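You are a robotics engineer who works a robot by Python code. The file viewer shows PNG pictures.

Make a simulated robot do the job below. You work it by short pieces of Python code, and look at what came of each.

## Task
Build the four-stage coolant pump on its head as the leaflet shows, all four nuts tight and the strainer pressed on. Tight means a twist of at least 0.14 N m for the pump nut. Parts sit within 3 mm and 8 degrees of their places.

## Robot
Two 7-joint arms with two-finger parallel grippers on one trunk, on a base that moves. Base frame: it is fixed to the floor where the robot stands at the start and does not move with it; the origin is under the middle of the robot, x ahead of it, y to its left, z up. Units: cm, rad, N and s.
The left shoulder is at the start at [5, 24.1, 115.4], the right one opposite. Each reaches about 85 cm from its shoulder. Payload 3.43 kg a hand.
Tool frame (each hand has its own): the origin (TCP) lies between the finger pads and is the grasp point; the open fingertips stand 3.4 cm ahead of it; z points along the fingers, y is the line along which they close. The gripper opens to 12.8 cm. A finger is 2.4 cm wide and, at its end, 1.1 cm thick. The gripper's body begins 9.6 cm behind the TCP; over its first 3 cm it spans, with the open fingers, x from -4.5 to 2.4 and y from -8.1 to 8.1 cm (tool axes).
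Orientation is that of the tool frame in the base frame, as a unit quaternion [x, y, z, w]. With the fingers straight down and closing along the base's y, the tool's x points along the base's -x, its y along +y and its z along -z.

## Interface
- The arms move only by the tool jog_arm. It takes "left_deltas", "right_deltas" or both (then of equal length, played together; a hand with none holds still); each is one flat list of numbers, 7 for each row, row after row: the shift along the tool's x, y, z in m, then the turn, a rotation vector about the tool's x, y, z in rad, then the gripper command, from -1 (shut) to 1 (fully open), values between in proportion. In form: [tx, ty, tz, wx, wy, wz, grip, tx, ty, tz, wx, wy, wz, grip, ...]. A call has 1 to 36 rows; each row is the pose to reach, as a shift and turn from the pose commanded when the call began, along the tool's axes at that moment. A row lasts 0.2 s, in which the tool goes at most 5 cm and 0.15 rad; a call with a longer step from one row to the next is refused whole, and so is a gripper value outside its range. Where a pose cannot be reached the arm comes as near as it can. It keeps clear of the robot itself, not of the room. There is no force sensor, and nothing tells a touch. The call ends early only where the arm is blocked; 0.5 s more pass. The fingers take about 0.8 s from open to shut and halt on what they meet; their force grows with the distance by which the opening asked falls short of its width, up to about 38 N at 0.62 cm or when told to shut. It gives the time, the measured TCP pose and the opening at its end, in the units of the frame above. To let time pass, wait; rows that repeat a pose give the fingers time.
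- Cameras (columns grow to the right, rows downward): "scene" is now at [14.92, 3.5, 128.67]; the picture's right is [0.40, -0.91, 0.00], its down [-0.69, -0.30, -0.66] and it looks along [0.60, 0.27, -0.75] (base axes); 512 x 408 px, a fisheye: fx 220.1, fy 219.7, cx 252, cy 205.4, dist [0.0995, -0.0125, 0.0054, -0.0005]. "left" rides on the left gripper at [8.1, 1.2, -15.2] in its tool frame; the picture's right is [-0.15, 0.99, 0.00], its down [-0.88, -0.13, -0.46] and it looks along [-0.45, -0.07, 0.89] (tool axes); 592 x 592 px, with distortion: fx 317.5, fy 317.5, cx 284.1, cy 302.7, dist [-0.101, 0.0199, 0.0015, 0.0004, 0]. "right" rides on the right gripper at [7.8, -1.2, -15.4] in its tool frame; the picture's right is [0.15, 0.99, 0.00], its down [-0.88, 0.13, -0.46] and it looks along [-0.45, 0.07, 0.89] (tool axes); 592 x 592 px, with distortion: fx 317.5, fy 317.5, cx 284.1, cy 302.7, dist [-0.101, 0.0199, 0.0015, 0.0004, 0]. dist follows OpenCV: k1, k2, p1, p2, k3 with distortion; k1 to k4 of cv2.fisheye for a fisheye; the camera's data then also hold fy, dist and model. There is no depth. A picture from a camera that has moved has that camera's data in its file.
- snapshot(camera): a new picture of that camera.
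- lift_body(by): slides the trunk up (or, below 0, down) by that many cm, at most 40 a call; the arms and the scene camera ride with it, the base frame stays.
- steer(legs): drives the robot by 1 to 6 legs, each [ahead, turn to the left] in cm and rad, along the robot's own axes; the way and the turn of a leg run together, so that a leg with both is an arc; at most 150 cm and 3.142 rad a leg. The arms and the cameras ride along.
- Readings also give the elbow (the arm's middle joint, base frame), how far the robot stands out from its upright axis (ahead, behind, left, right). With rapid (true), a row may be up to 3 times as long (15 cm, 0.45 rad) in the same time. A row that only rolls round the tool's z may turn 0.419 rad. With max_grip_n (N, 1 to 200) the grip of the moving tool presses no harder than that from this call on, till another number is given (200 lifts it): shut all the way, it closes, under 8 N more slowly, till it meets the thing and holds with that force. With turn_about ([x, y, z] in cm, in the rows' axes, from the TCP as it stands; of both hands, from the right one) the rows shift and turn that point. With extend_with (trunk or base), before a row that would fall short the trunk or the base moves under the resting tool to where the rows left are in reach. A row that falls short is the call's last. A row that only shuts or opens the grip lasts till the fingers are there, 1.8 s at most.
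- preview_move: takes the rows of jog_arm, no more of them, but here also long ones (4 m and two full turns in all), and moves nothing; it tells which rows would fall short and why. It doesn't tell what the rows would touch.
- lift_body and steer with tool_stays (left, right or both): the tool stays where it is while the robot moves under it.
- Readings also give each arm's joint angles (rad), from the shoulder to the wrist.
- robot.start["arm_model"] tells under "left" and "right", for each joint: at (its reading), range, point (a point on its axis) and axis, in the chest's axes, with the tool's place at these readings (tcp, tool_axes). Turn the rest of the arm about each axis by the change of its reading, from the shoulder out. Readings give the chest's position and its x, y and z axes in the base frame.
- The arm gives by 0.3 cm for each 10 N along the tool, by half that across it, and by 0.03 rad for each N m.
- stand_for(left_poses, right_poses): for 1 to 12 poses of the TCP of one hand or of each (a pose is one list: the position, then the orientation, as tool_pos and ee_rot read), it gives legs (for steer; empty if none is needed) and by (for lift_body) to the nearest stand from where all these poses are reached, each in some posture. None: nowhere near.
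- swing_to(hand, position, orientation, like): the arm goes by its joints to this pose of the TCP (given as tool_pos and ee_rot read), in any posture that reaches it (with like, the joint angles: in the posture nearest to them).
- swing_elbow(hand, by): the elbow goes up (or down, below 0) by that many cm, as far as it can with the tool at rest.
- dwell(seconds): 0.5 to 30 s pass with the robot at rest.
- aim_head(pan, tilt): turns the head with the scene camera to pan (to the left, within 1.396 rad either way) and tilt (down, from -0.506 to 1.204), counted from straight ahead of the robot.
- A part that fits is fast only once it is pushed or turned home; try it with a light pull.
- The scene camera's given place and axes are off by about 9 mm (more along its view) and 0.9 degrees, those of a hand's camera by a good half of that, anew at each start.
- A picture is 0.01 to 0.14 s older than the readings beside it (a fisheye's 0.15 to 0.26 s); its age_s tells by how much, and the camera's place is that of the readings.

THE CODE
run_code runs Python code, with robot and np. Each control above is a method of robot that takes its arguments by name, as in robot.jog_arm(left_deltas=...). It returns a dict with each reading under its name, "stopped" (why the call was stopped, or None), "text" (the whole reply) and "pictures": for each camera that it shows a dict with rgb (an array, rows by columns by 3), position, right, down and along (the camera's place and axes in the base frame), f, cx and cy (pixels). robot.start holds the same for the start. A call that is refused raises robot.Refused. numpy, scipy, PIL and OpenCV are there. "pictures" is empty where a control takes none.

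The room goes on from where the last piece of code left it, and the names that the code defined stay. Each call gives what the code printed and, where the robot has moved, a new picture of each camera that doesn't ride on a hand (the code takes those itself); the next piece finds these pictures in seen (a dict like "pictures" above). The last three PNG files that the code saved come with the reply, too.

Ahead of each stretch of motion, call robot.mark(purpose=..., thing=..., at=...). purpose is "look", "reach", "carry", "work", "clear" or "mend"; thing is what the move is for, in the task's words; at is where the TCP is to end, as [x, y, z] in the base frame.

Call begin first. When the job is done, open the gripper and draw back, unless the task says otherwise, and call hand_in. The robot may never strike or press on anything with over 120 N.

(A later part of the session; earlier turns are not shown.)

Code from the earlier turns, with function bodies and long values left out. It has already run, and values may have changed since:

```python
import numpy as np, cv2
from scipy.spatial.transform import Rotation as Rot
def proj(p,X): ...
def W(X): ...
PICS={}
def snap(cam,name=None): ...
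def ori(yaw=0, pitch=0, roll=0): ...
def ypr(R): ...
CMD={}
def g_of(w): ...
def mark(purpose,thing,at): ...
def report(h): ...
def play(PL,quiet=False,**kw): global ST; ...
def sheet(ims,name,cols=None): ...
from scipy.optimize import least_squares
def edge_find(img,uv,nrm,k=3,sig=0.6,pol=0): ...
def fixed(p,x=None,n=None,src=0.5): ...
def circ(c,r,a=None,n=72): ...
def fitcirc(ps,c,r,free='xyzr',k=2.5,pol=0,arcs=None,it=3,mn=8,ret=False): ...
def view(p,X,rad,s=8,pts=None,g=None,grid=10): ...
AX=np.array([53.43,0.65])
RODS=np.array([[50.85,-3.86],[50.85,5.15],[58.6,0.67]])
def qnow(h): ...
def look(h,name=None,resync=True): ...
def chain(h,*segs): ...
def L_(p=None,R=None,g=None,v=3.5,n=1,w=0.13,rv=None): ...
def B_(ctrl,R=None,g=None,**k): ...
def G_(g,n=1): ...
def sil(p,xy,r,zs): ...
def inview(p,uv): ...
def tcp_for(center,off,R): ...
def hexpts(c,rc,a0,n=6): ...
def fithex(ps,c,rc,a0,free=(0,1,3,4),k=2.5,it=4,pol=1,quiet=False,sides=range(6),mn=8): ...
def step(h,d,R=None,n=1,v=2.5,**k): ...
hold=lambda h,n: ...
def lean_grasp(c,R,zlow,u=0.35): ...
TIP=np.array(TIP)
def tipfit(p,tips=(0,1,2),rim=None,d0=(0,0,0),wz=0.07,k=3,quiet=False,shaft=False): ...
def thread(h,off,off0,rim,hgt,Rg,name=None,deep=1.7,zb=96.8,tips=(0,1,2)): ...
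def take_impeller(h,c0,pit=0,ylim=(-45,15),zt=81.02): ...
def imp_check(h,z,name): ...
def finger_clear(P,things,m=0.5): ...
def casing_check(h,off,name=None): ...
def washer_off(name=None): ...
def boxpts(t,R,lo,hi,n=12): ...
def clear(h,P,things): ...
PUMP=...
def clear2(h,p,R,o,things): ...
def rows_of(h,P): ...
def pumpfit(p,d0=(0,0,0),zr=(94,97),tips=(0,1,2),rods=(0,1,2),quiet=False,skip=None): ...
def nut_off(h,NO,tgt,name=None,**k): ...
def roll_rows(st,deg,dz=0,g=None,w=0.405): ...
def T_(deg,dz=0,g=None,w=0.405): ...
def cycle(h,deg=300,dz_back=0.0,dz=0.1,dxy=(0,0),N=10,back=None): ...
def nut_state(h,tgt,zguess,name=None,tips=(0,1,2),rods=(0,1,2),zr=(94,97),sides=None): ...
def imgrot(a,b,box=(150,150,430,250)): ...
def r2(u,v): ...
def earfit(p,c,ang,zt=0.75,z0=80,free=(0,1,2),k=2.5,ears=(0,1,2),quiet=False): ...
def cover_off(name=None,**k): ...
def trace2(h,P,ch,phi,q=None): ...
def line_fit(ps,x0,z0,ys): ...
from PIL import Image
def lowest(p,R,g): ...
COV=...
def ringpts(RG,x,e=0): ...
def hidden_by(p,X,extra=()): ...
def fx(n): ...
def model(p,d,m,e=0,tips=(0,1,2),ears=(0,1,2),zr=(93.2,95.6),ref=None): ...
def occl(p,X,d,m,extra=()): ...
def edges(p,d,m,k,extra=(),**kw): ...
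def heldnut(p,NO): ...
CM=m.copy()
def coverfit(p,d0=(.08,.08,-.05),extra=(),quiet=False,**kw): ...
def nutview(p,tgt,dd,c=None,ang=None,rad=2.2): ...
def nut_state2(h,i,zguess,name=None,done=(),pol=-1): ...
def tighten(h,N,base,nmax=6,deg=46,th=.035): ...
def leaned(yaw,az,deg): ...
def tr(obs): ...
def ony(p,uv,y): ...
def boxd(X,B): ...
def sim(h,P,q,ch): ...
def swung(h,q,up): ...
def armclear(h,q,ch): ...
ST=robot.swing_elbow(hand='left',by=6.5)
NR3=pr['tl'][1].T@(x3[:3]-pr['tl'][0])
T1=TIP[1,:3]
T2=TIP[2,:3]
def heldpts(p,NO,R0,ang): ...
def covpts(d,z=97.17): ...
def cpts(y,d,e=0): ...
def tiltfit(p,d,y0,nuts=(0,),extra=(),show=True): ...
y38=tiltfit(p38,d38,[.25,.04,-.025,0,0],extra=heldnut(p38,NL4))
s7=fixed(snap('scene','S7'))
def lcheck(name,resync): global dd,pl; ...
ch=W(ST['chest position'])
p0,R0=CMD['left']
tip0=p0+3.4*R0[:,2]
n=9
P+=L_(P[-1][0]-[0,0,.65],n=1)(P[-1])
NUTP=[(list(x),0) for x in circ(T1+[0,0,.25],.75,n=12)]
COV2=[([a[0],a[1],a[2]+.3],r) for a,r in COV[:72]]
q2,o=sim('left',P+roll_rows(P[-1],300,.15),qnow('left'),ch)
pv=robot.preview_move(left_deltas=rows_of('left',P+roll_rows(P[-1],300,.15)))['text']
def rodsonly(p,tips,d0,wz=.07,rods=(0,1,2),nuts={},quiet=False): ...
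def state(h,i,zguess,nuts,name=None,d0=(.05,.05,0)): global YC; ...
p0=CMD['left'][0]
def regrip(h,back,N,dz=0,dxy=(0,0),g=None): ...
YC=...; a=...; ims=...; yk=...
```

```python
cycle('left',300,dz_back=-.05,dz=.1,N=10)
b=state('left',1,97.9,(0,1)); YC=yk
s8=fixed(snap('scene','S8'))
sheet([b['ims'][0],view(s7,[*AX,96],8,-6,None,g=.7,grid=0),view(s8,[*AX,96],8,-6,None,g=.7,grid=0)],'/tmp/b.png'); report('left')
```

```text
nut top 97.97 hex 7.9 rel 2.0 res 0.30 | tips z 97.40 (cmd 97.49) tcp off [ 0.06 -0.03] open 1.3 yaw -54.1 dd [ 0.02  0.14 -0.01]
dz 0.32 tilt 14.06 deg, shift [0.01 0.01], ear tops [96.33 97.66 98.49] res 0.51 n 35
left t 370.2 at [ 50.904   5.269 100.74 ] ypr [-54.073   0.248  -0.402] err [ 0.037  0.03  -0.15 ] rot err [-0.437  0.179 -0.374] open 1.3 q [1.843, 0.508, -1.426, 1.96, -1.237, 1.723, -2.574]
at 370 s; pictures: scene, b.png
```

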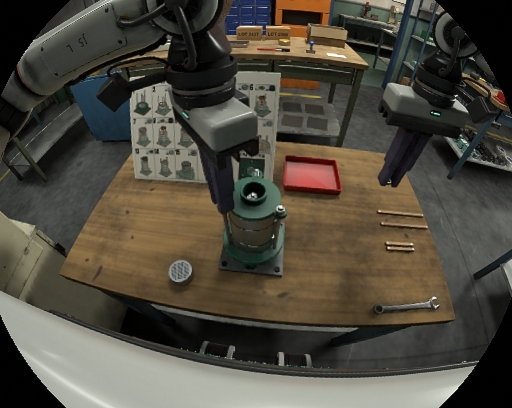

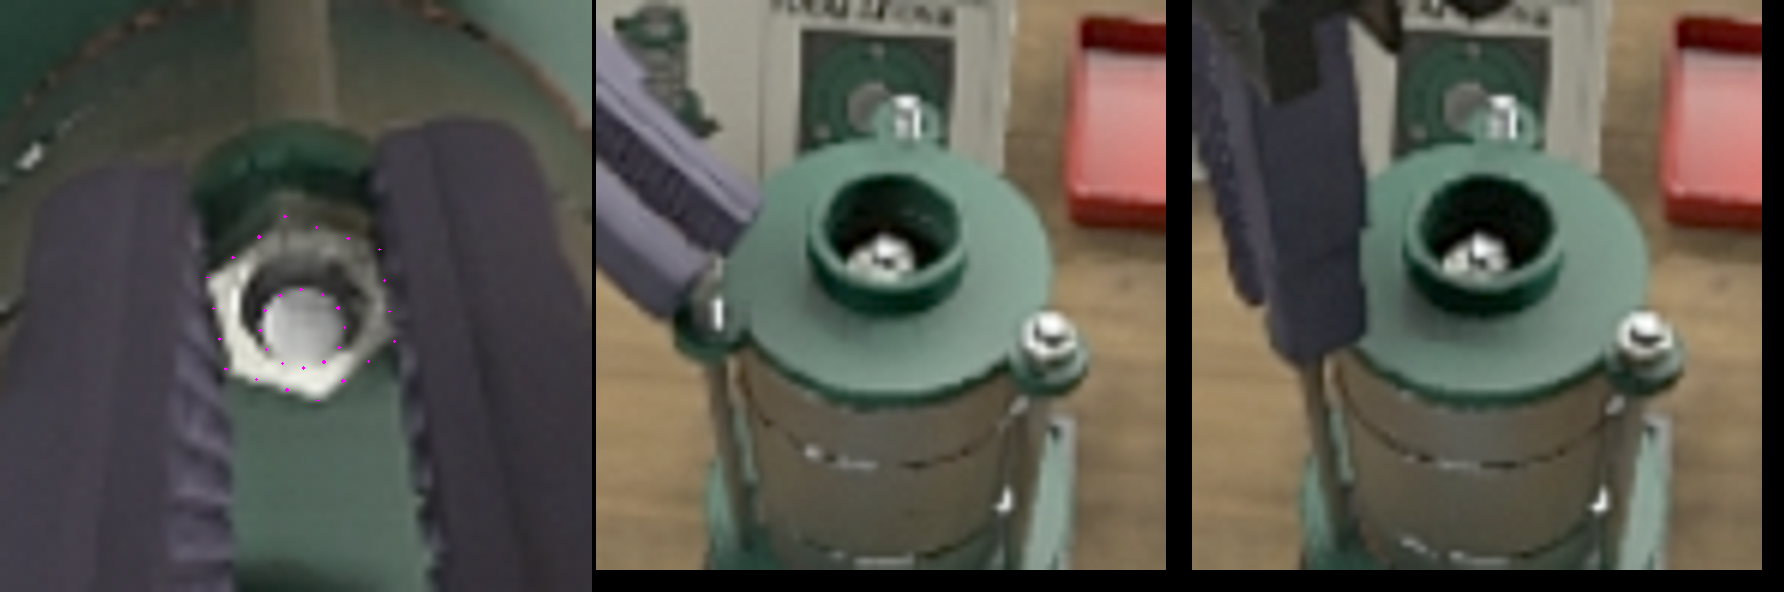

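```python
mark('work','tighten the nut on the left tie rod',CMD['left'][0])
o0=regrip('left',300,200,dz=.03); print('open',o0)
a=state('left',1,97.95,(0,1)); YC=yk
done=tighten('left',200,o0,nmax=7,deg=44)
b=state('left',1,97.85,(0,1)); YC=yk
sheet(a['ims']+b['ims'],'/tmp/b.png',cols=2); report('left')
```

```text
open 1.23
nut top 97.88 hex 10.4 rel 3.7 res 0.29 | tips z 97.42 (cmd 97.46) tcp off [0.06 0.02] open 1.23 yaw -113.3 dd [0.08 0.07 0.02]
dz 0.19 tilt 1.99 deg, shift [ 0.1  -0.07], ear tops [97.28 97.54 97.27] res 0.42 n 225
0 yaw -157.4 open 1.22 arm lag 0.27
1 yaw 158.6 open 1.22 arm lag 0.27
2 yaw 114.4 open 1.22 arm lag 0.12
3 yaw 70.6 open 1.22 arm lag 0.31
4 yaw 26.7 open 1.22 arm lag 0.44
5 yaw -17.4 open 1.23 arm lag 0.28
6 yaw -61.6 open 1.35 arm lag 0.08
nut top 97.89 hex 25.1 rel 26.8 res 0.30 | tips z 97.42 (cmd 97.46) tcp off [ 0.05 -0.03] open 1.35 yaw -61.6 dd [-0.04  0.11 -0.02]
dz 0.37 tilt 10.40 deg, shift [-0.02 -0.  ], ear tops [96.62 97.83 98.16] res 0.32 n 28
left t 380.7 at [ 50.841   5.27  100.85 ] ypr [-61.616   0.125  -0.32 ] err [-0.026  0.03  -0.01 ] rot err [-0.262  0.222  0.084] open 1.35 q [1.813, 0.503, -1.398, 1.958, -1.255, 1.747, -2.698]
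at 381 s; pictures: scene, b.png
```

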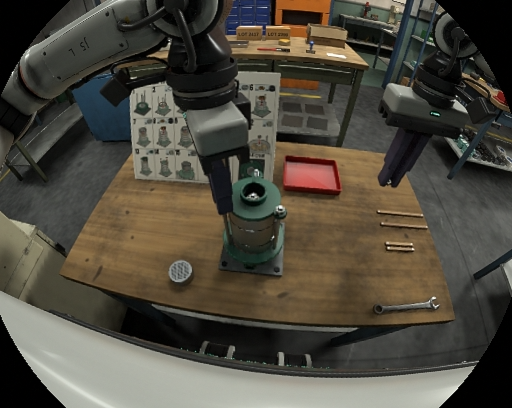

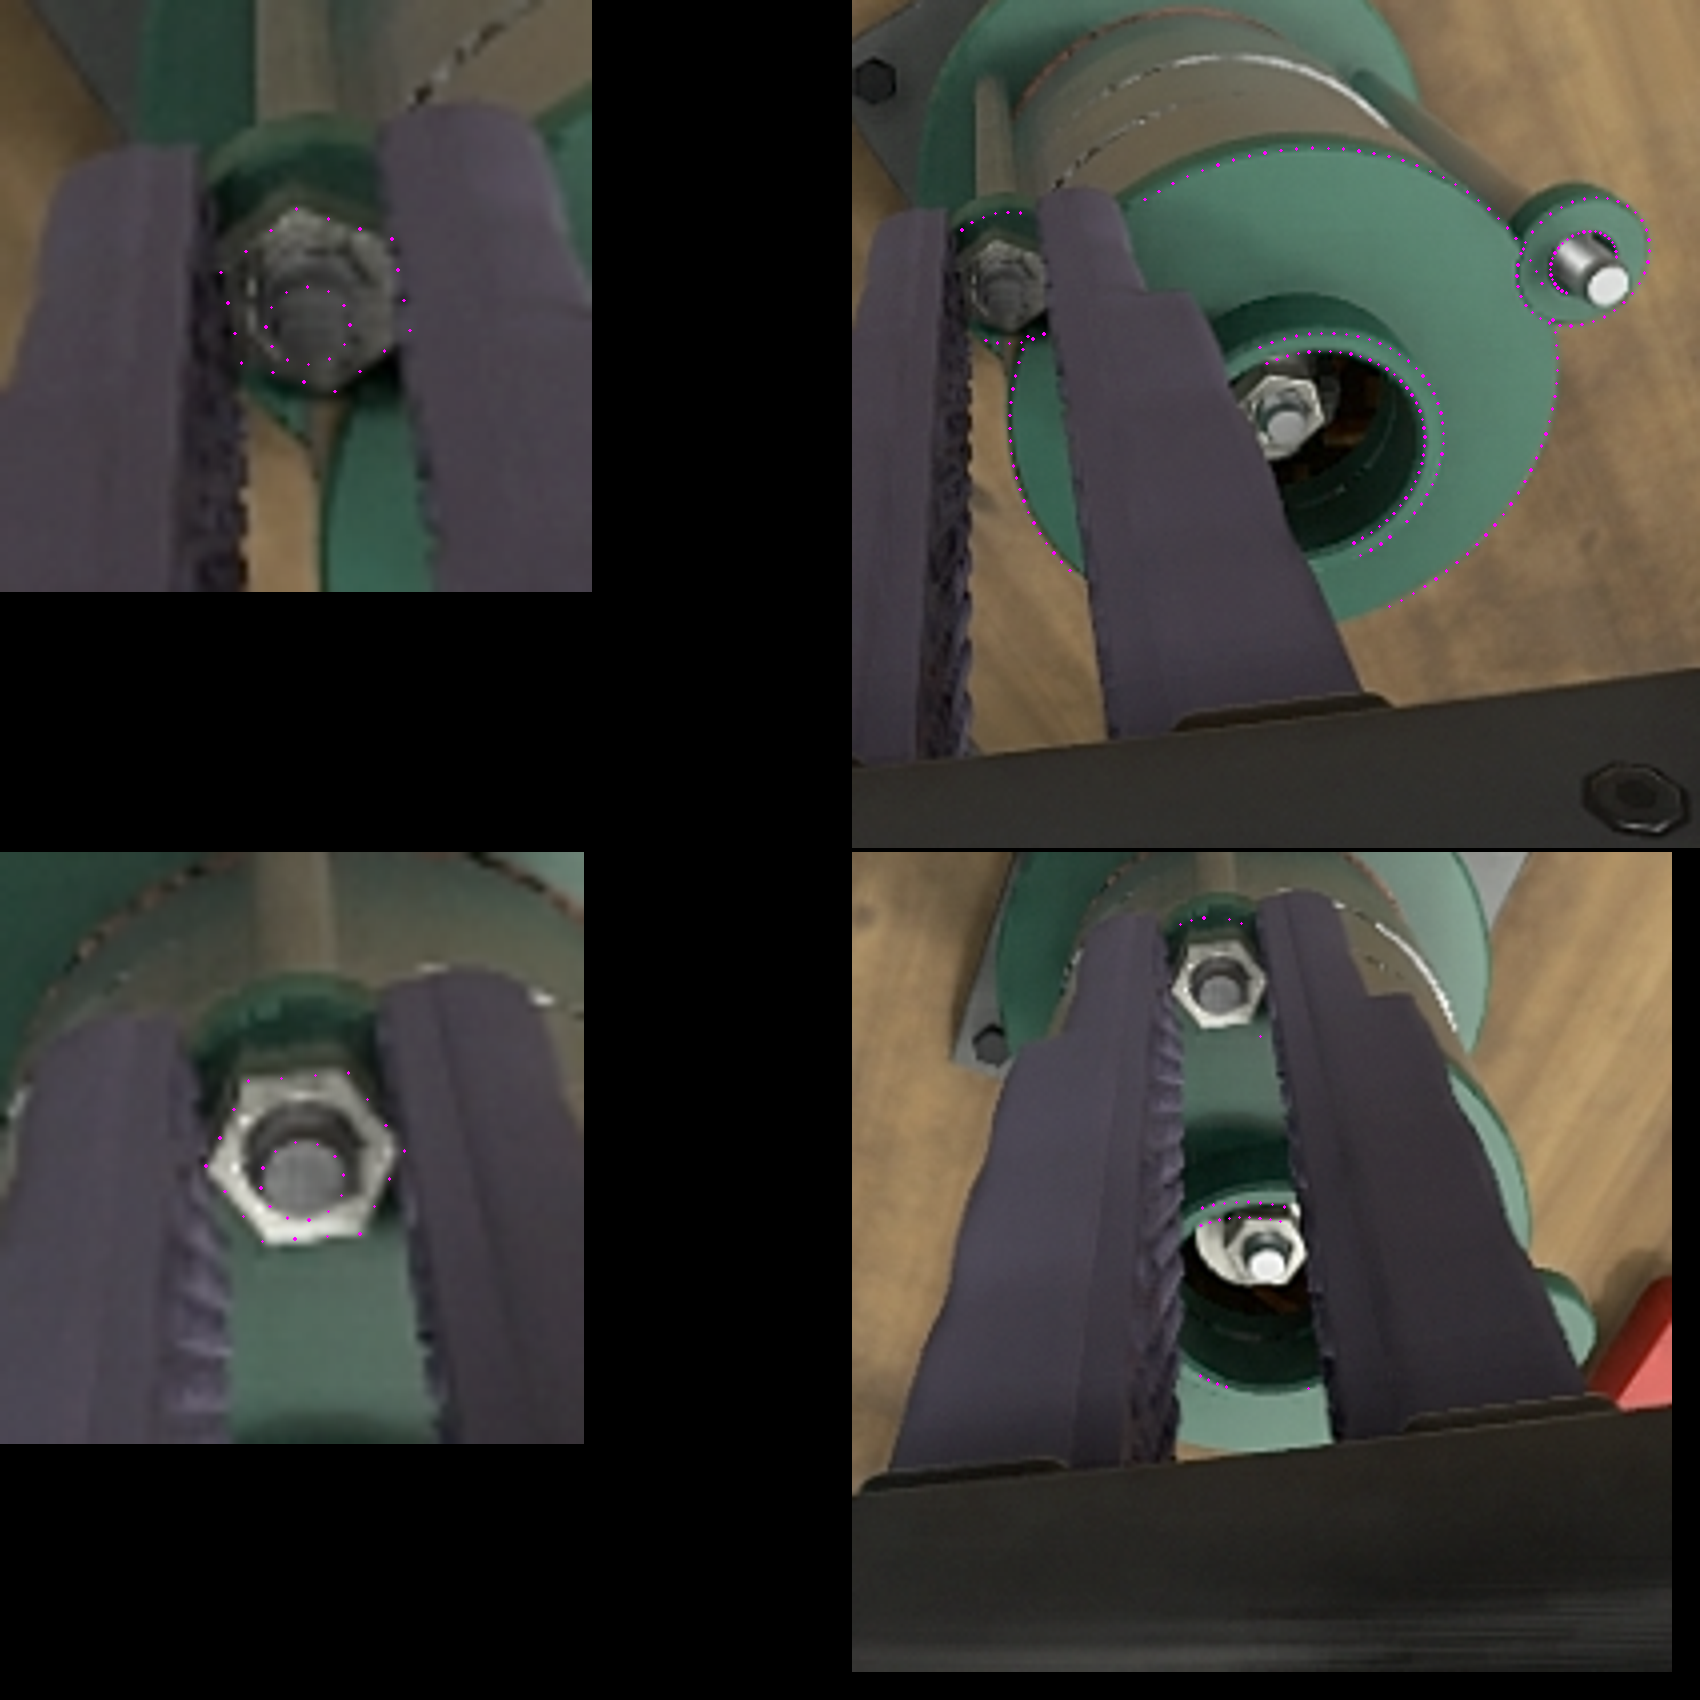

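```python
R45=fixed(PICS['R45']); L1=fixed(PICS['L1'])
cands=[n for n in PICS if n[0] in 'LR']
good=[]
for n in cands:
    p=fixed(PICS[n]) if 'tl' not in PICS[n] else PICS[n]; X=np.array([[44.4,15,82.]]); uv=proj(p,X)
    if inview(p,uv)[0] and (X[0]-p['position'])@p['along']>0 and not hidden_by(p,circ(X[0],2.5,n=8)).any(): good.append((round(float(np.linalg.norm(X[0]-p['position'])),1),n))
good.sort(); print(good[:12])
sheet([view(fx(n),[44.4,15,81.5],4,7,[circ([44.4,15,82],2.45,n=24),circ([44.4,15,80],2.45,n=24)],g=.8,grid=0) for _,n in good[:6]],'/tmp/a.png',cols=3)
```

```text
[(26.1, 'L7'), (26.2, 'R10'), (26.2, 'R9'), (26.5, 'R15'), (27.0, 'L6'), (27.3, 'L12'), (27.4, 'L3'), (27.5, 'L4'), (27.6, 'R8'), (28.2, 'L16'), (28.8, 'R26'), (29.4, 'R19')]
at 381 s; pictures: a.png
```

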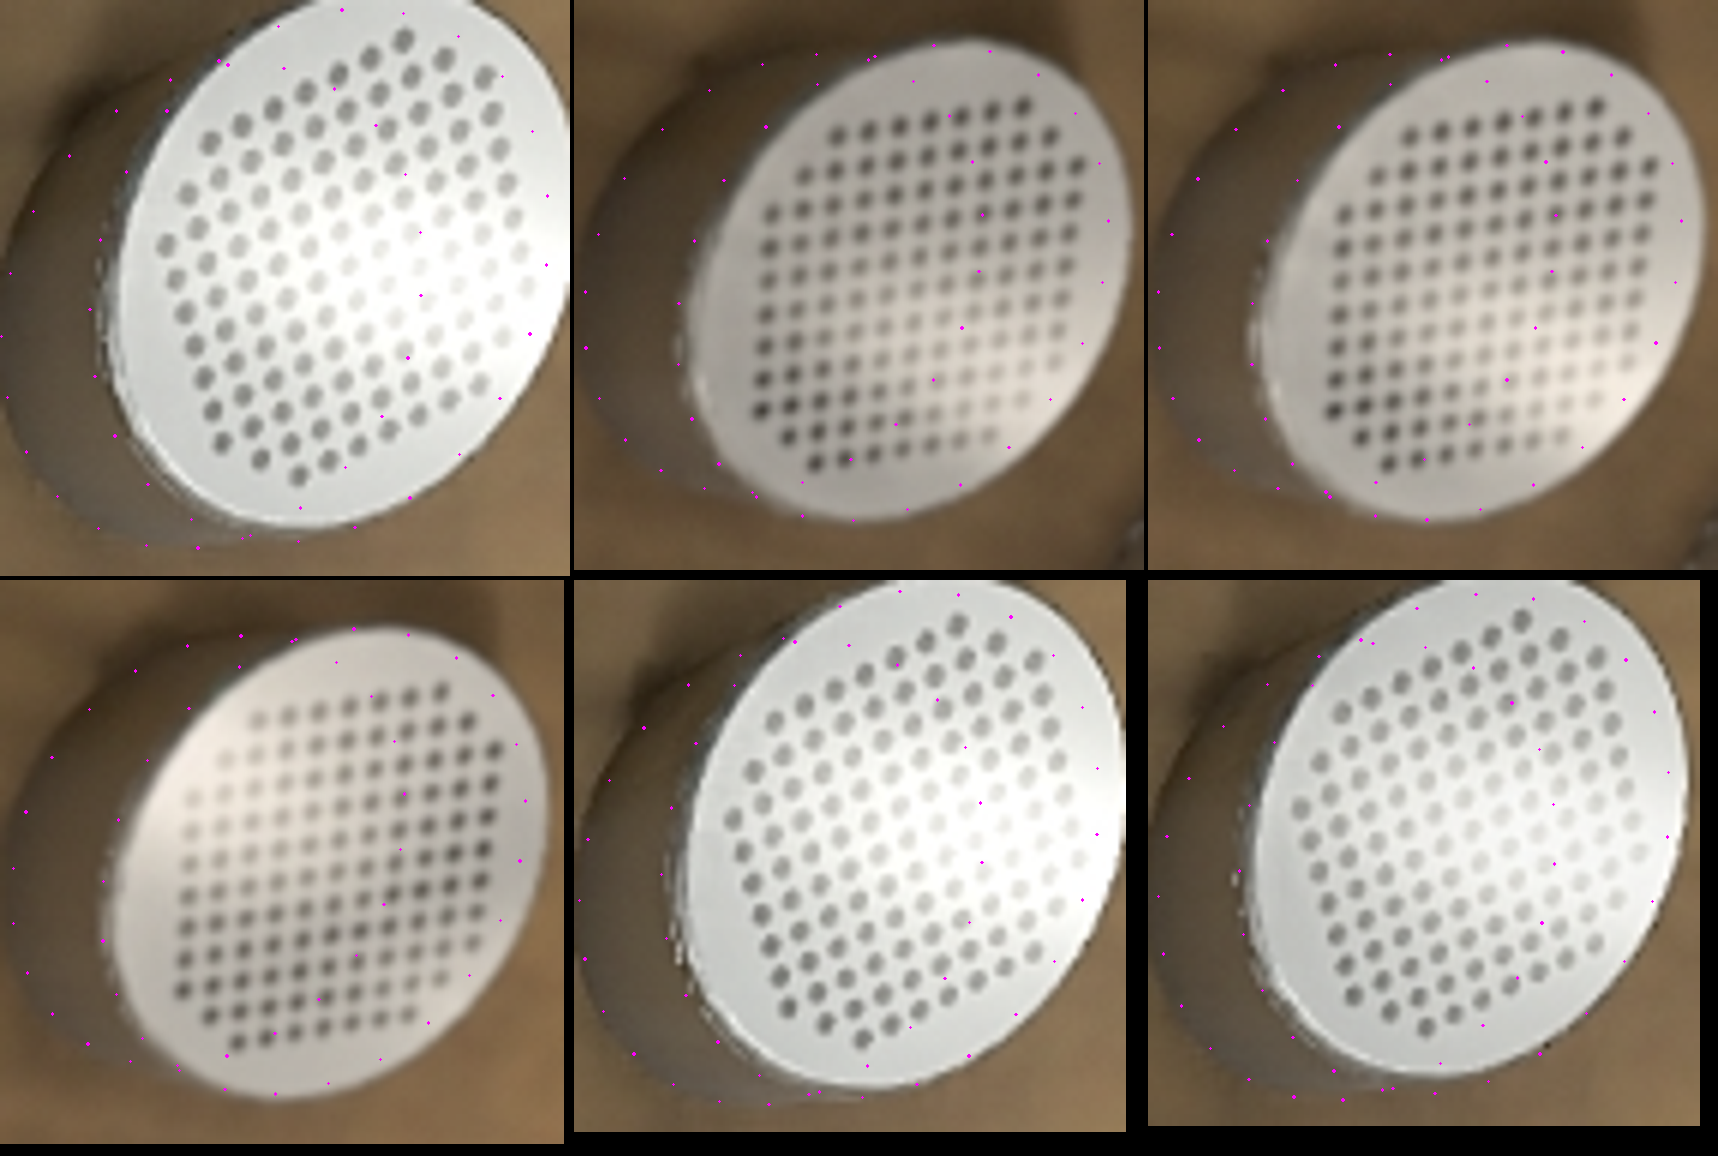

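View /tmp/a.png

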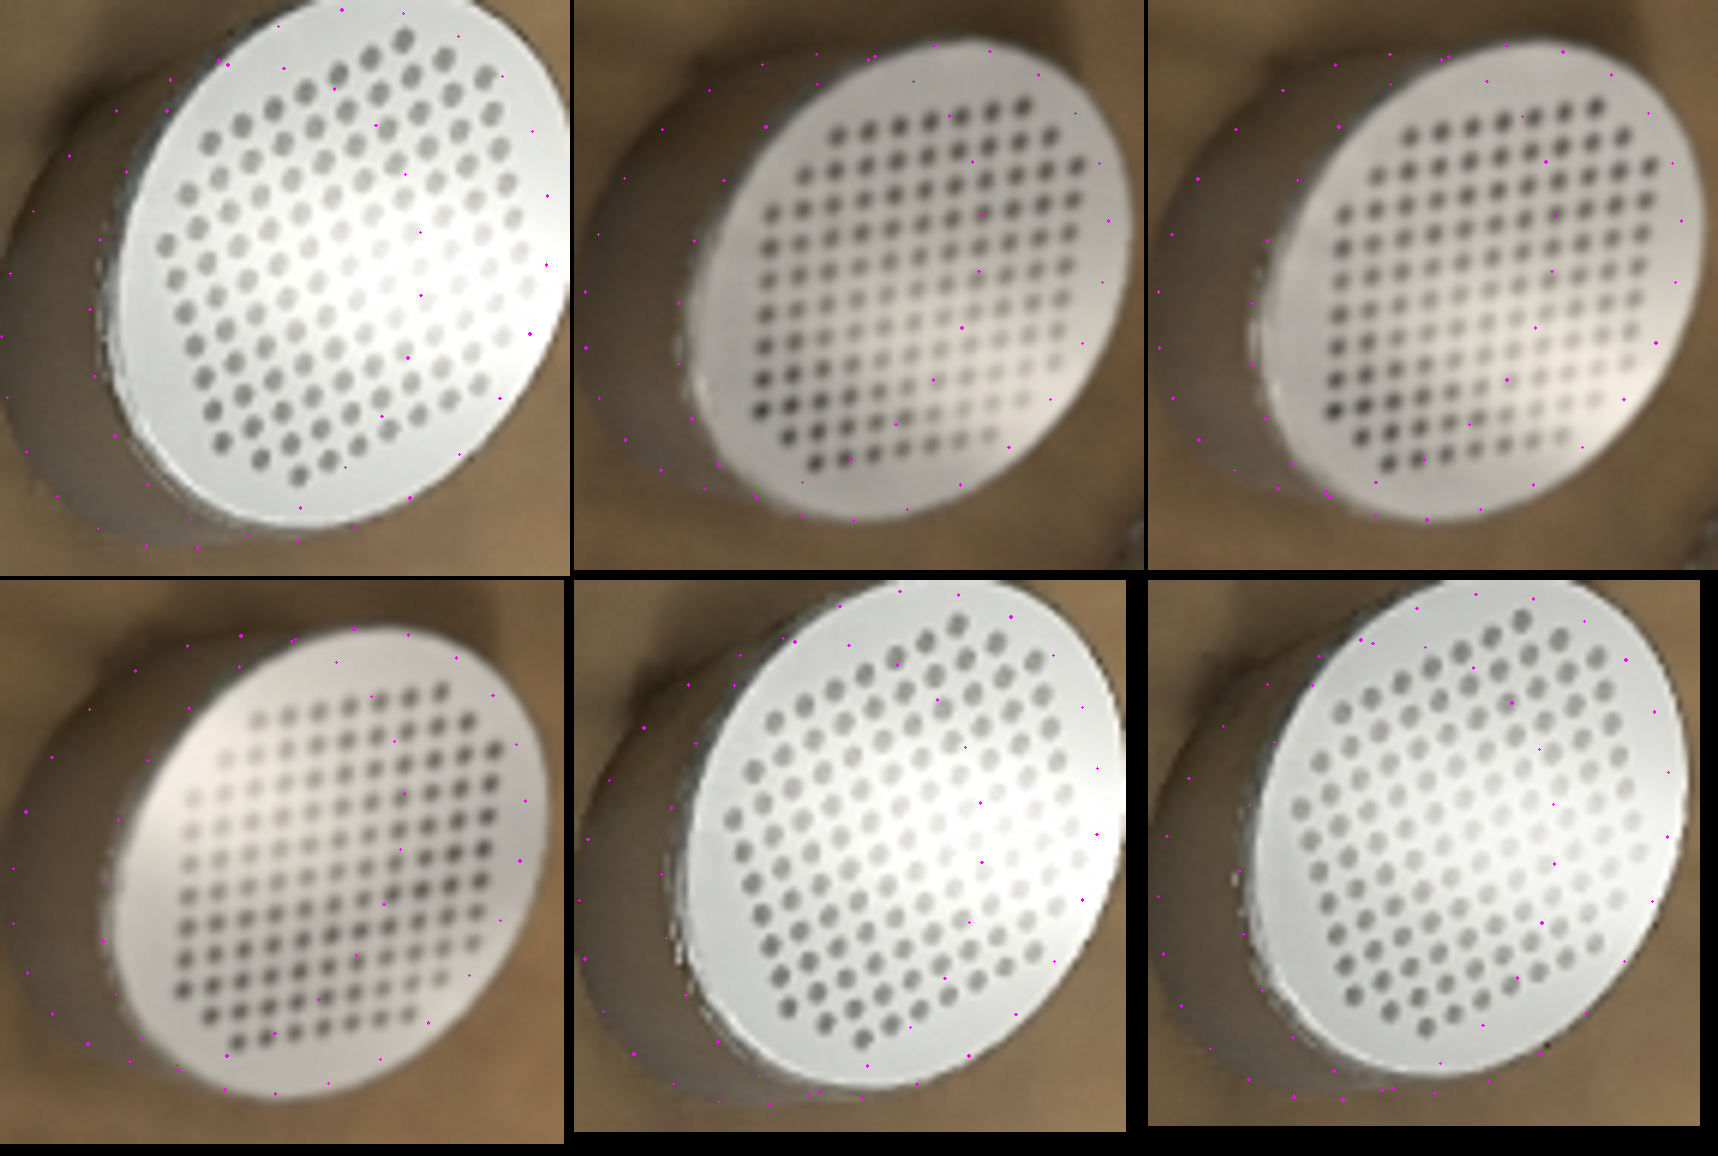

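```python
pss=[fx(n) for n in('L7','R10','L12','L3','L4','R45','L32','L16')]
xs=fitcirc(pss,[44.4,15,82.3],2.42,'xyzr',k=3,pol=-1); 
ch=W(ST['chest position']); p0=CMD['left'][0]; HS=np.array([xs[0],xs[1],88.3])
PLf=chain('left',G_(g_of(2.3)),B_([p0+[0,0,3],p0+[-2,3,4.5],[44.4,16,103],HS],ori(-10),g_of(6.6),gs=(.3,1),v=2.5))
COV3=COV+[([*RODS[i],97.5],.8) for i in range(3)]
q2,o=sim('left',PLf,qnow('left'),ch); print(len(PLf),'box',o[:,0].min().round(1),o[-1,2:5].round(1),q2.round(2),'pump',np.round([clear('left',[x],COV3+PUMP) for x in PLf],1))
Rr=ori(55); hov=tcp_for(T2+[.1,.08,1.2+.65],NR3,Rr)
PRt=hold('right',5)+chain('right',B_([[60,-16,104],[59,-5,105.5],hov+[0,-.5,1.5],hov],Rr,v=2.5))
n=max(len(PLf),len(PRt)); PLf+=[PLf[-1]]*(n-len(PLf)); PRt+=[PRt[-1]]*(n-len(PRt))
print(n,clear('right',PRt,COV3)); ext=roll_rows(PRt[-1],300,2)
pv=robot.preview_move(left_deltas=rows_of('left',PLf+[PLf[-1]]*len(ext)),right_deltas=rows_of('right',PRt+ext))['text']; print(pv)
```

```text
circ [44.34  14.856 82.568  2.415] med res 0.45 720
12 box 4.3 [ 41.   44.7 112.7] [ 1.65  0.91 -1.62  2.42 -1.53  1.54 -1.79] pump [0.3 1.2 2.1 3.2 4.6 6.  7.1 7.6 7.8 7.  6.  5.1]
17 1.25
every row is in reach
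at 381 s; pictures: scene
```

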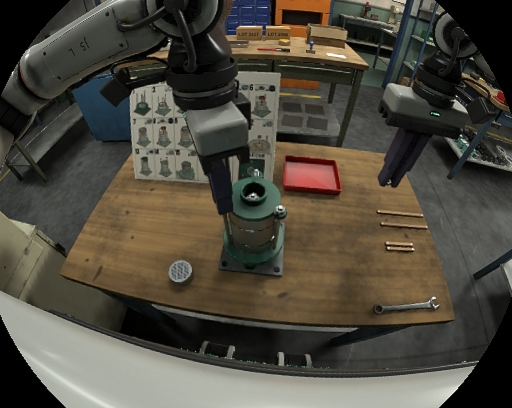

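```python
mark('carry','third nut to the far tie rod',hov)
play({'left':PLf,'right':PRt},max_grip_n=10)
ch=W(ST['chest position']); print(ch,armclear('left',qnow('left'),ch))
pr=look('right','R55'); pl=look('left','L42')
t,R=pr['tl']; c=t+R@NR3
dd=rodsonly(pr,(0,1),np.array([.1,.08,0])); print('off',c-dd-T2-[0,0,.65]); i1=view(pr,[*AX,97.5],7,-4,[pr['dbg']],g=.8,grid=0)
YC=tiltfit(pr,dd,np.zeros(5),nuts=(0,1),extra=heldnut(pr,NR3))
sheet([view(pr,T2+[0,0,.7],2.4,8,[circ(T2+dd,.305,n=12),hexpts(c,.735,ypr(R)[0],3),circ([*(T2[:2]+dd[:2]),97.17],.385,n=12)],g=.7,grid=0),i1,view(pr,[*AX,97.5],7,-4,[pr['dbg']],g=.8,grid=0)],'/tmp/b.png')
Image.fromarray(pl['rgb']).resize((888,888),Image.LANCZOS).save('/tmp/c.png')
```

```text
left t 385.2 at [44.405 14.747 88.3  ] ypr [-9.961  0.009  0.114] err [ 0.065 -0.109  0.   ] rot err [ 0.111 -0.029  0.039] open 6.57 q [1.651, 0.904, -1.623, 2.424, -1.532, 1.541, -1.784]
right t 385.2 at [ 58.537   0.858 102.95 ] ypr [55.496 -0.117 -0.343] err [-0.183  0.131 -0.072] rot err [-0.291 -0.215  0.496] open 1.27 q [1.974, 0.073, -1.6, 1.36, -1.183, 1.66, -2.824]
[ 14.9    -2.387 111.1  ] (np.float64(4.37204936762442), array([ 41.21 ,  44.508, 112.664]))
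rods only [0.189 0.065 0.007] 0.37 106
off [-0.229  0.158  1.115]
dz 0.08 tilt 0.97 deg, shift [ 0.1 -0.1], ear tops [97.23 97.19 97.34] res 0.44 n 315
at 385 s; pictures: scene, c.png
```

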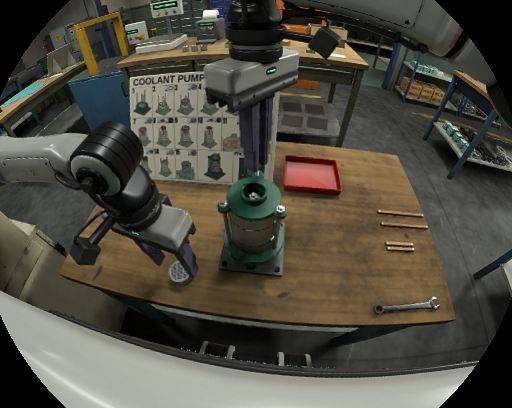

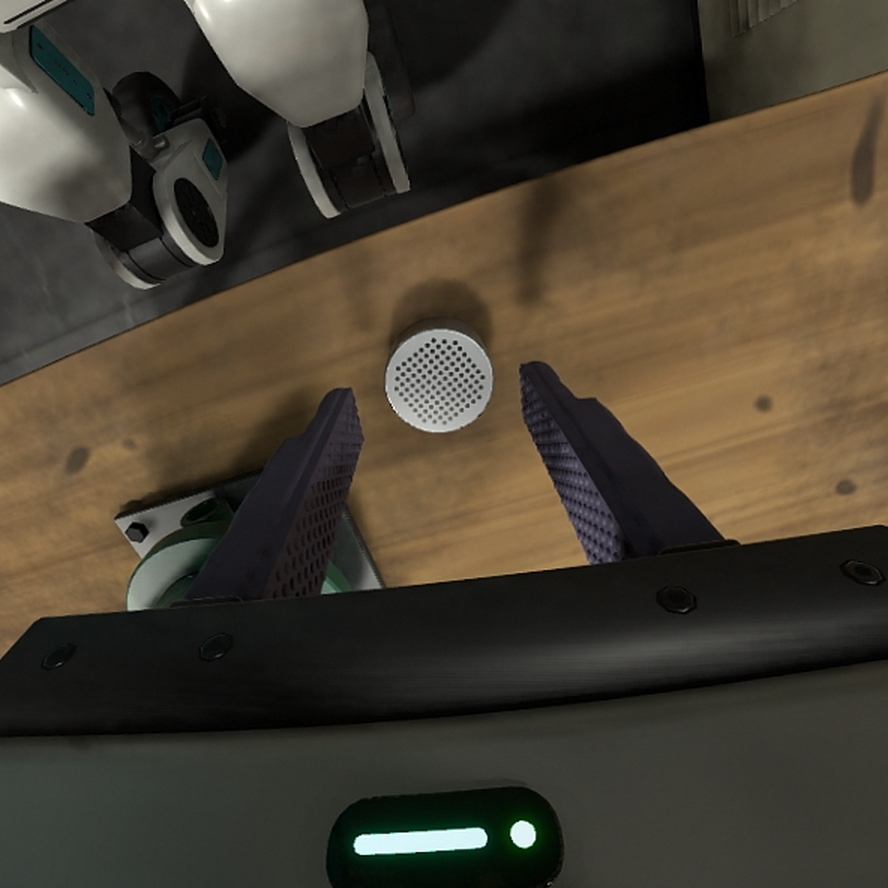

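View /tmp/b.png

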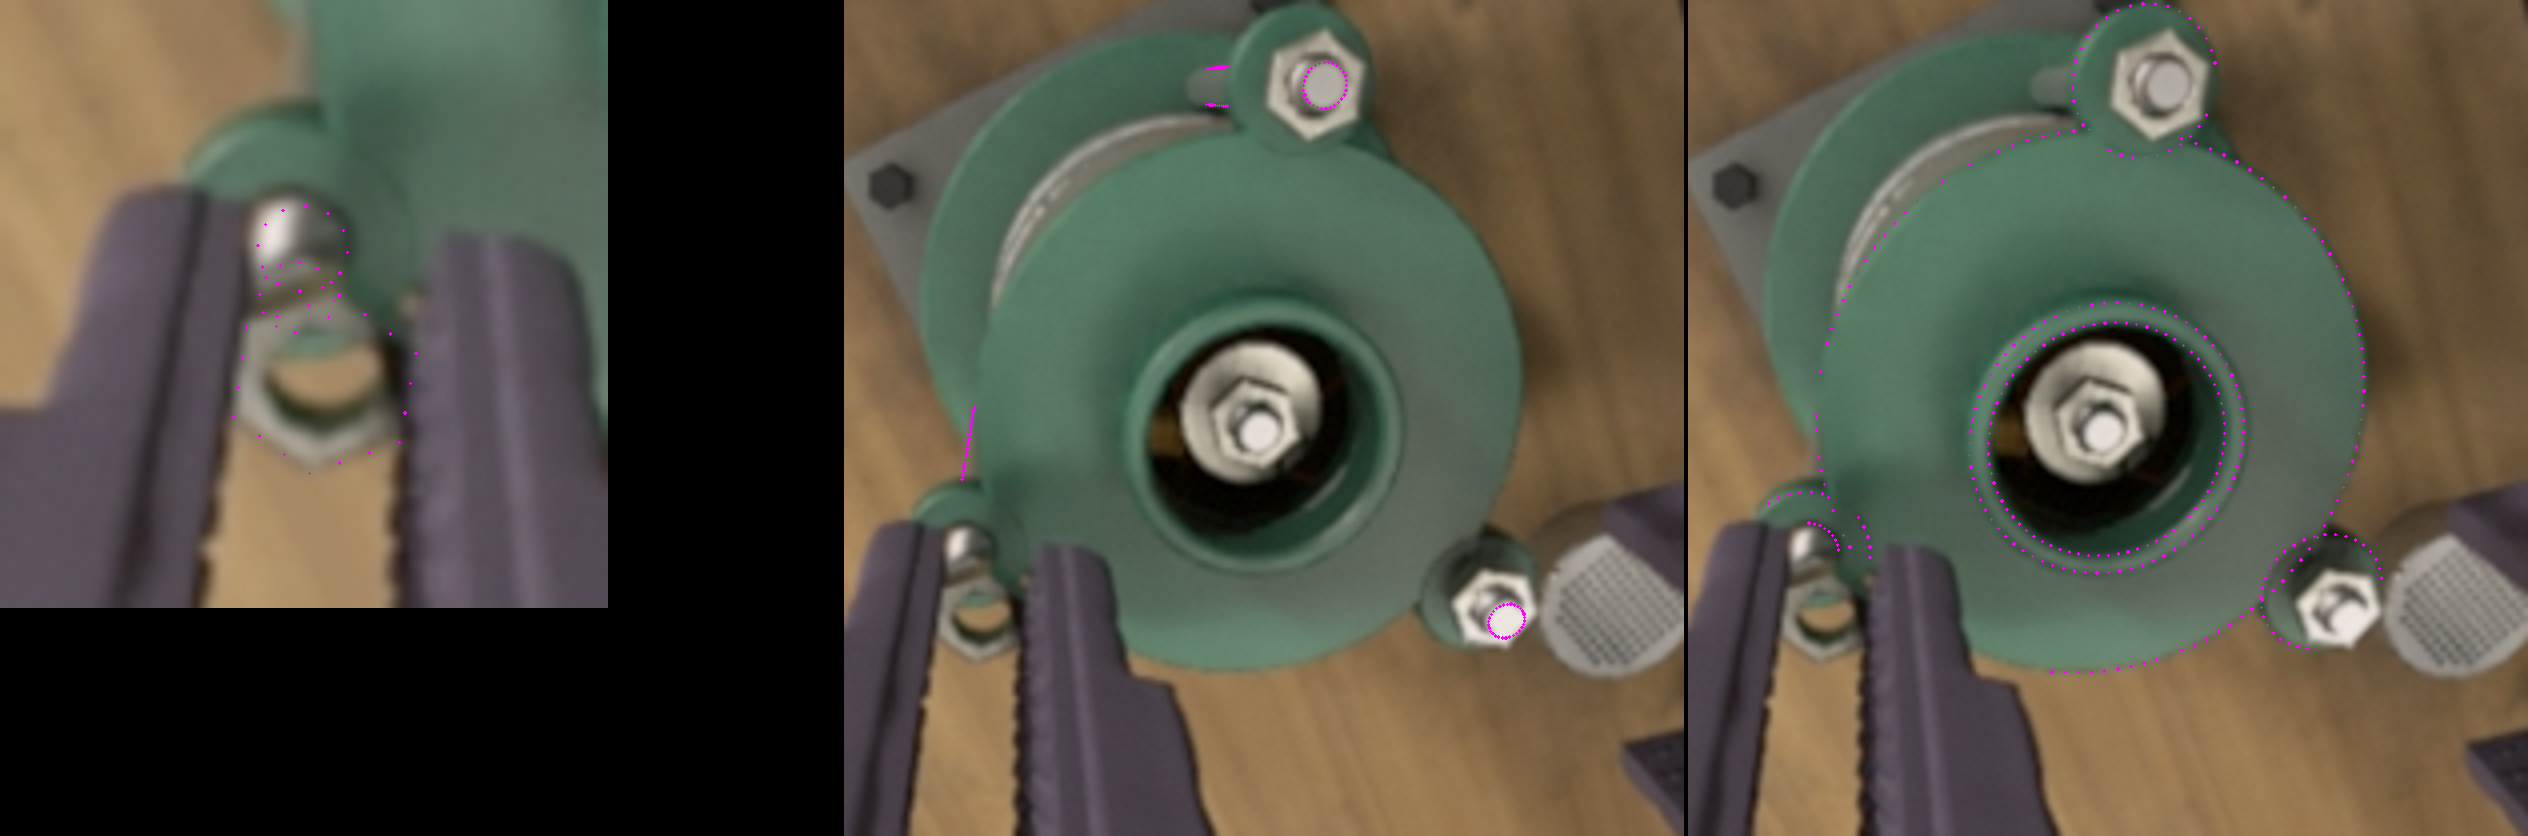

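```python
mark('work','start the nut on the far tie rod',CMD['right'][0]+[.24,-.18,-1.5])
step('right',[.24,-.18,-.88],n=3,max_grip_n=10)
def rcheck(name,resync):
    global pr,dd
    pr=look('right',name,resync); t,R=pr['tl']; c=t+R@NR3
    dd=rodsonly(pr,(0,1),np.array([.12,.08,0])); o=c-dd-T2-[0,0,.65]; print('off',o,pr['open'])
    sheet([view(pr,T2+[0,0,.2],2.0,10,[circ(T2+dd,.305,n=12),hexpts(c,.735,ypr(R)[0],3),circ([*(T2[:2]+dd[:2]),97.17],.385,n=12)],g=.7,grid=0),view(pr,T2+[0,0,.2],2.0,10,None,g=.7,grid=0)],'/tmp/b.png'); return o
o=rcheck('R56',True)
```

```text
right t 386.0 at [ 58.744   0.66  102.01 ] ypr [55.405  0.044 -0.321] err [-0.063 -0.048 -0.054] rot err [ 0.242 -0.027  0.093] open 1.27 q [1.958, 0.082, -1.609, 1.37, -1.197, 1.644, -2.827]
rods only [ 0.025  0.071 -0.182] 0.32 112
off [ 0.144 -0.134  0.321] 1.27
at 386 s; pictures: scene, b.png
```

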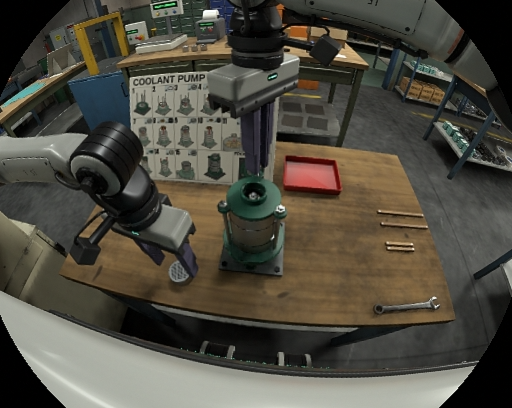

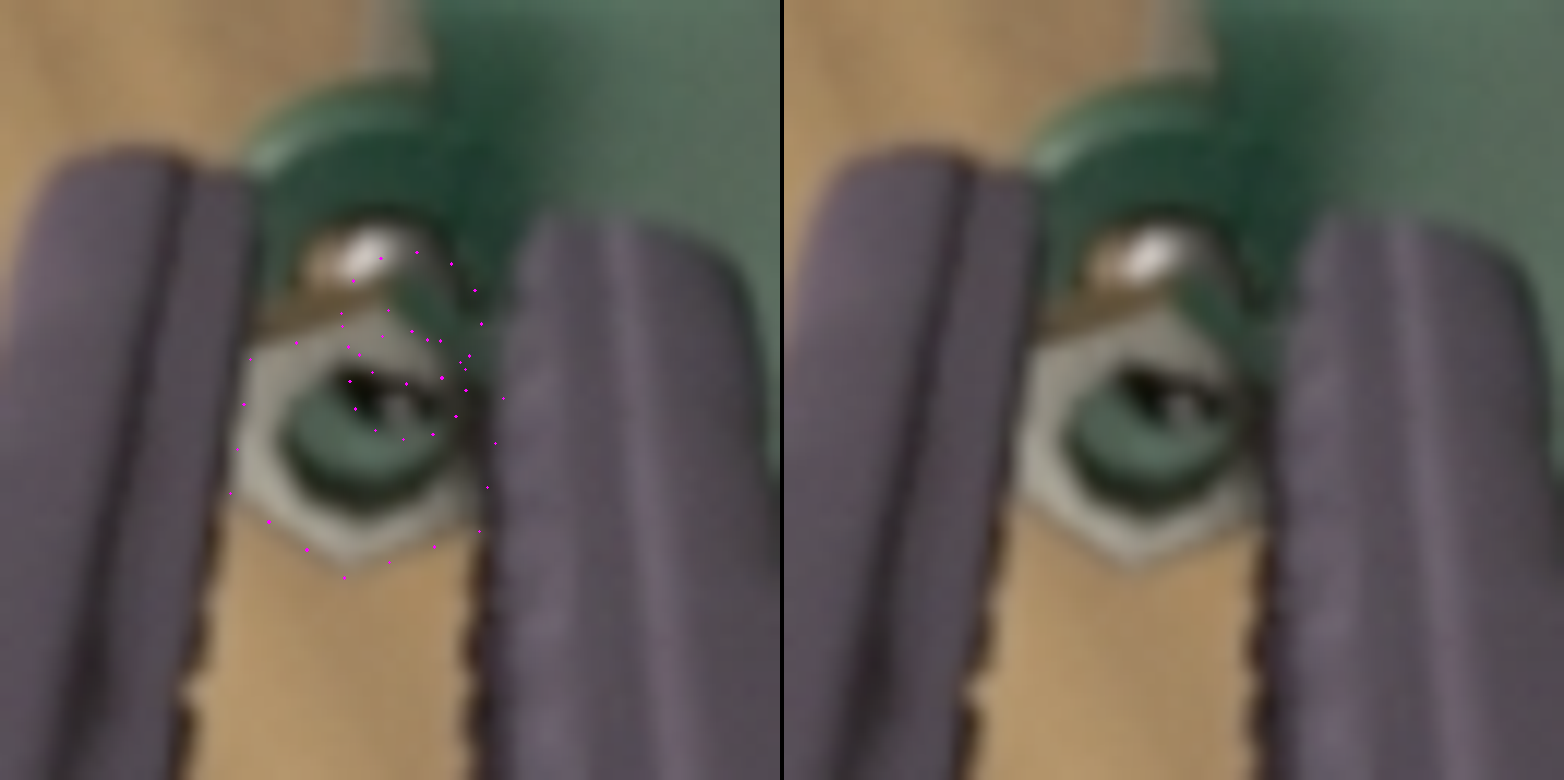

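```python
step('right',[-.05,0,-.55],n=2,max_grip_n=10)
o=rcheck('R57',False)
```

```text
right t 386.9 at [ 58.838   0.659 101.8  ] ypr [55.244 -0.23  -0.114] err [0.112 0.062 0.389] rot err [0.028 0.302 0.034] open 1.27 q [1.95, 0.082, -1.611, 1.368, -1.199, 1.642, -2.829]
rods only [ 0.102  0.122 -0.042] 0.26 114
off [ 0.143 -0.128  0.052] 1.27
at 387 s; pictures: scene, b.png
```

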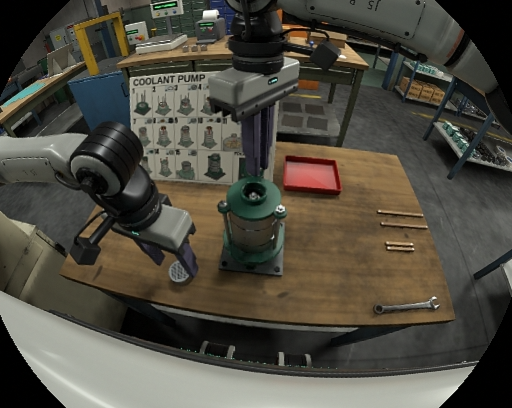

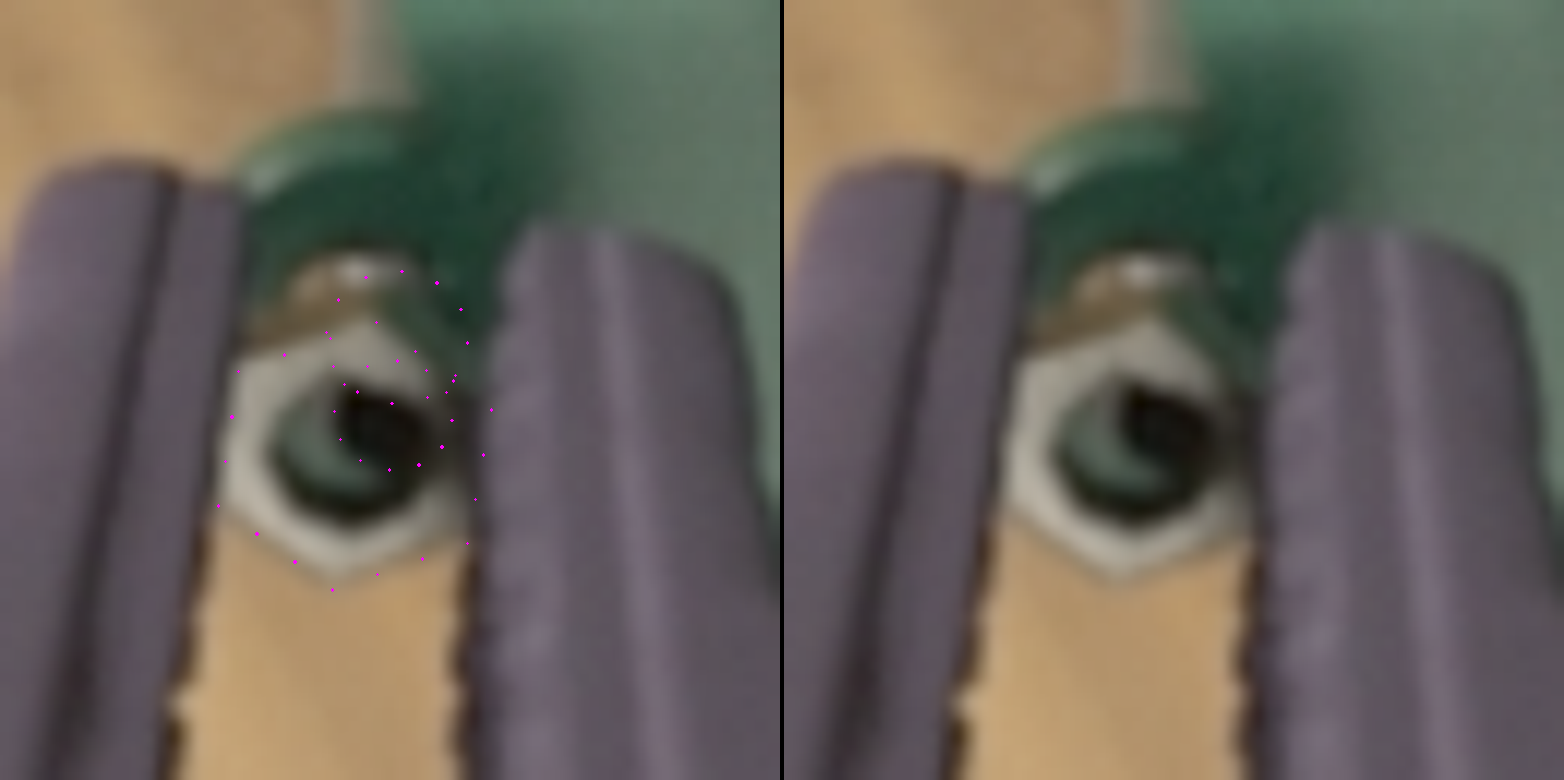

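```python
mark('mend','centre the nut on the far tie rod',CMD['right'][0]+[-.11,.13,0])
p0=CMD['right'][0]
play({'right':chain('right',L_(p0+[-.05,.06,.5]),L_(p0+[-.11,.13,.5]),L_(p0+[-.11,.13,0],n=2))},max_grip_n=10)
o=rcheck('R58',False)
```

```text
right t 388.0 at [ 58.618   0.724 101.49 ] ypr [55.244 -0.23  -0.114] err [ 0.002 -0.003  0.079] rot err [0.028 0.302 0.034] open 1.27 q [1.946, 0.08, -1.611, 1.375, -1.201, 1.639, -2.82]
rods only [ 0.113  0.064 -0.092] 0.31 110
off [-0.033  0.008 -0.242] 1.27
at 388 s; pictures: scene, b.png
```

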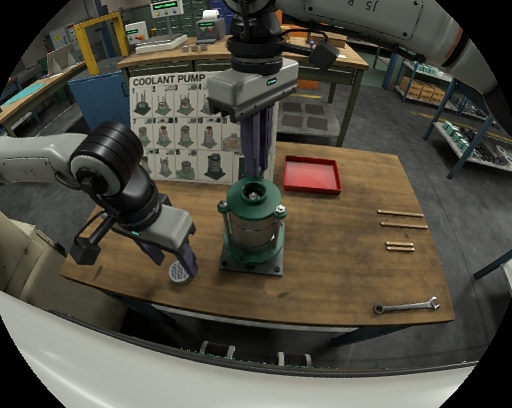

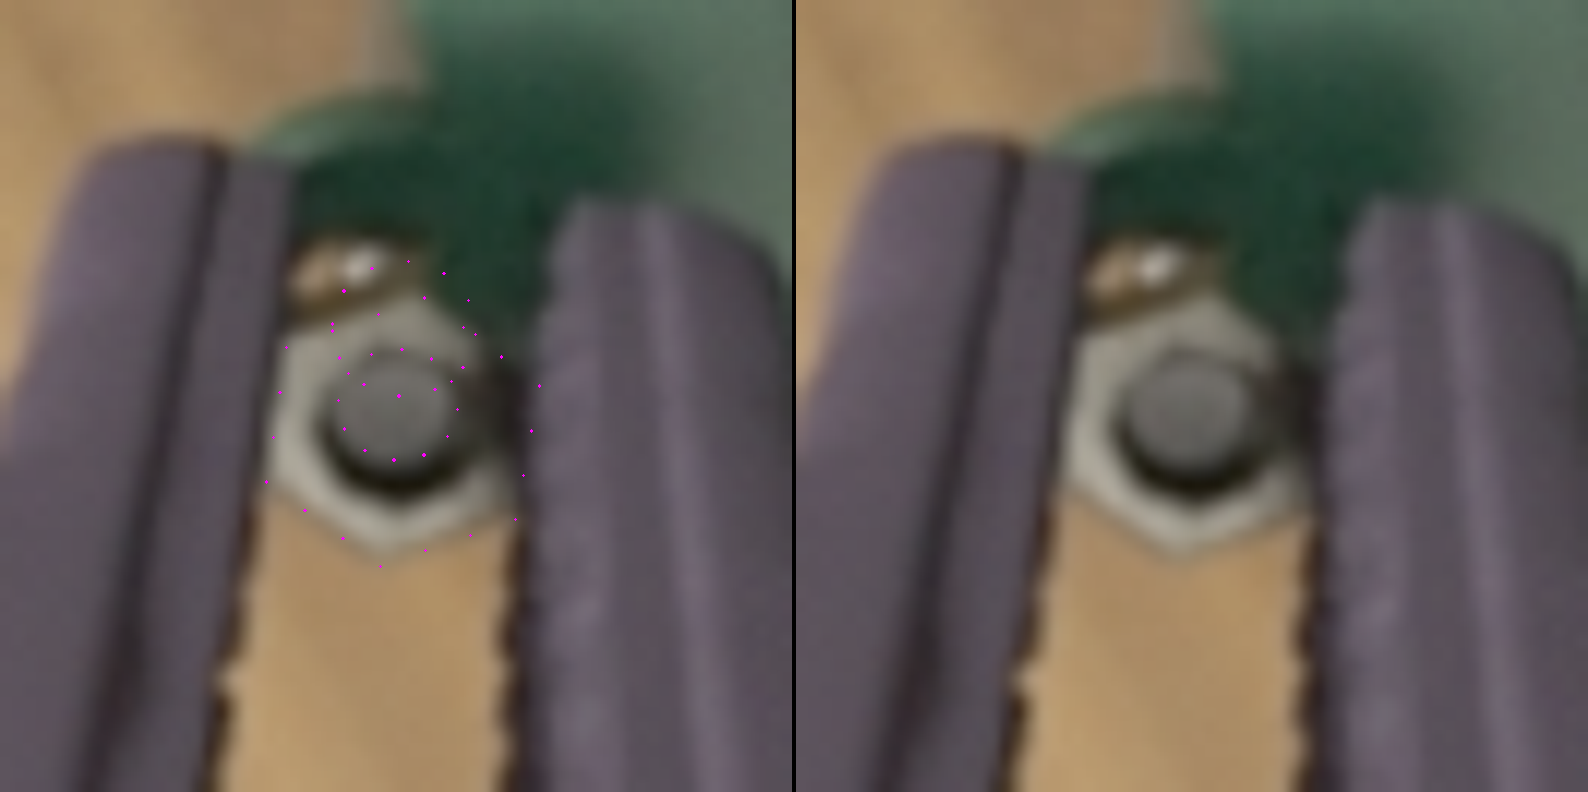

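```python
mark('work','screw the nut down the far tie rod',CMD['right'][0]-[0,0,.65])
play({'right':chain('right',L_(CMD['right'][0]+[.02,0,-.2]),T_(300,.14))},max_grip_n=10)
YC=np.zeros(5); a=state('right',2,98.3,(0,1,2),d0=(.12,.08,0))
cycle('right',300,dz_back=0,dz=.1,N=10)
YC=np.zeros(5); b=state('right',2,98.2,(0,1,2),d0=(.12,.08,0))
sheet(a['ims']+b['ims'],'/tmp/b.png',cols=2); report('right')
```

```text
right t 391.4 at [ 58.624   0.712 101.07 ] ypr [115.297  -0.028   0.361] err [-0.013 -0.015 -0.001] rot err [0.101 0.58  0.086] open 1.27 q [2.389, -0.089, -2.236, 1.377, -0.553, 1.246, 2.096]
nut top 98.26 hex -3.7 rel 0.9 res 0.24 | tips z 97.66 (cmd 97.67) tcp off [-0.02  0.05] open 1.27 yaw 115.3 dd [0.08 0.   0.06]
dz 0.11 tilt 0.72 deg, shift [ 0.14 -0.08], ear tops [97.22 97.33 97.3 ] res 0.28 n 181
nut top 98.14 hex -4.2 rel 1.1 res 0.22 | tips z 97.68 (cmd 97.57) tcp off [-0.   -0.03] open 1.28 yaw 114.7 dd [ 0.08  0.05 -0.03]
dz 0.18 tilt 0.71 deg, shift [ 0.15 -0.12], ear tops [97.29 97.4  97.35] res 0.32 n 178
right t 399.3 at [ 58.633   0.677 101.03 ] ypr [114.68    0.166   0.196] err [-0.004 -0.049  0.059] rot err [ 0.35   0.511 -0.531] open 1.28 q [2.368, -0.07, -2.208, 1.382, -0.592, 1.253, 2.129]
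at 399 s; pictures: scene, b.png
```

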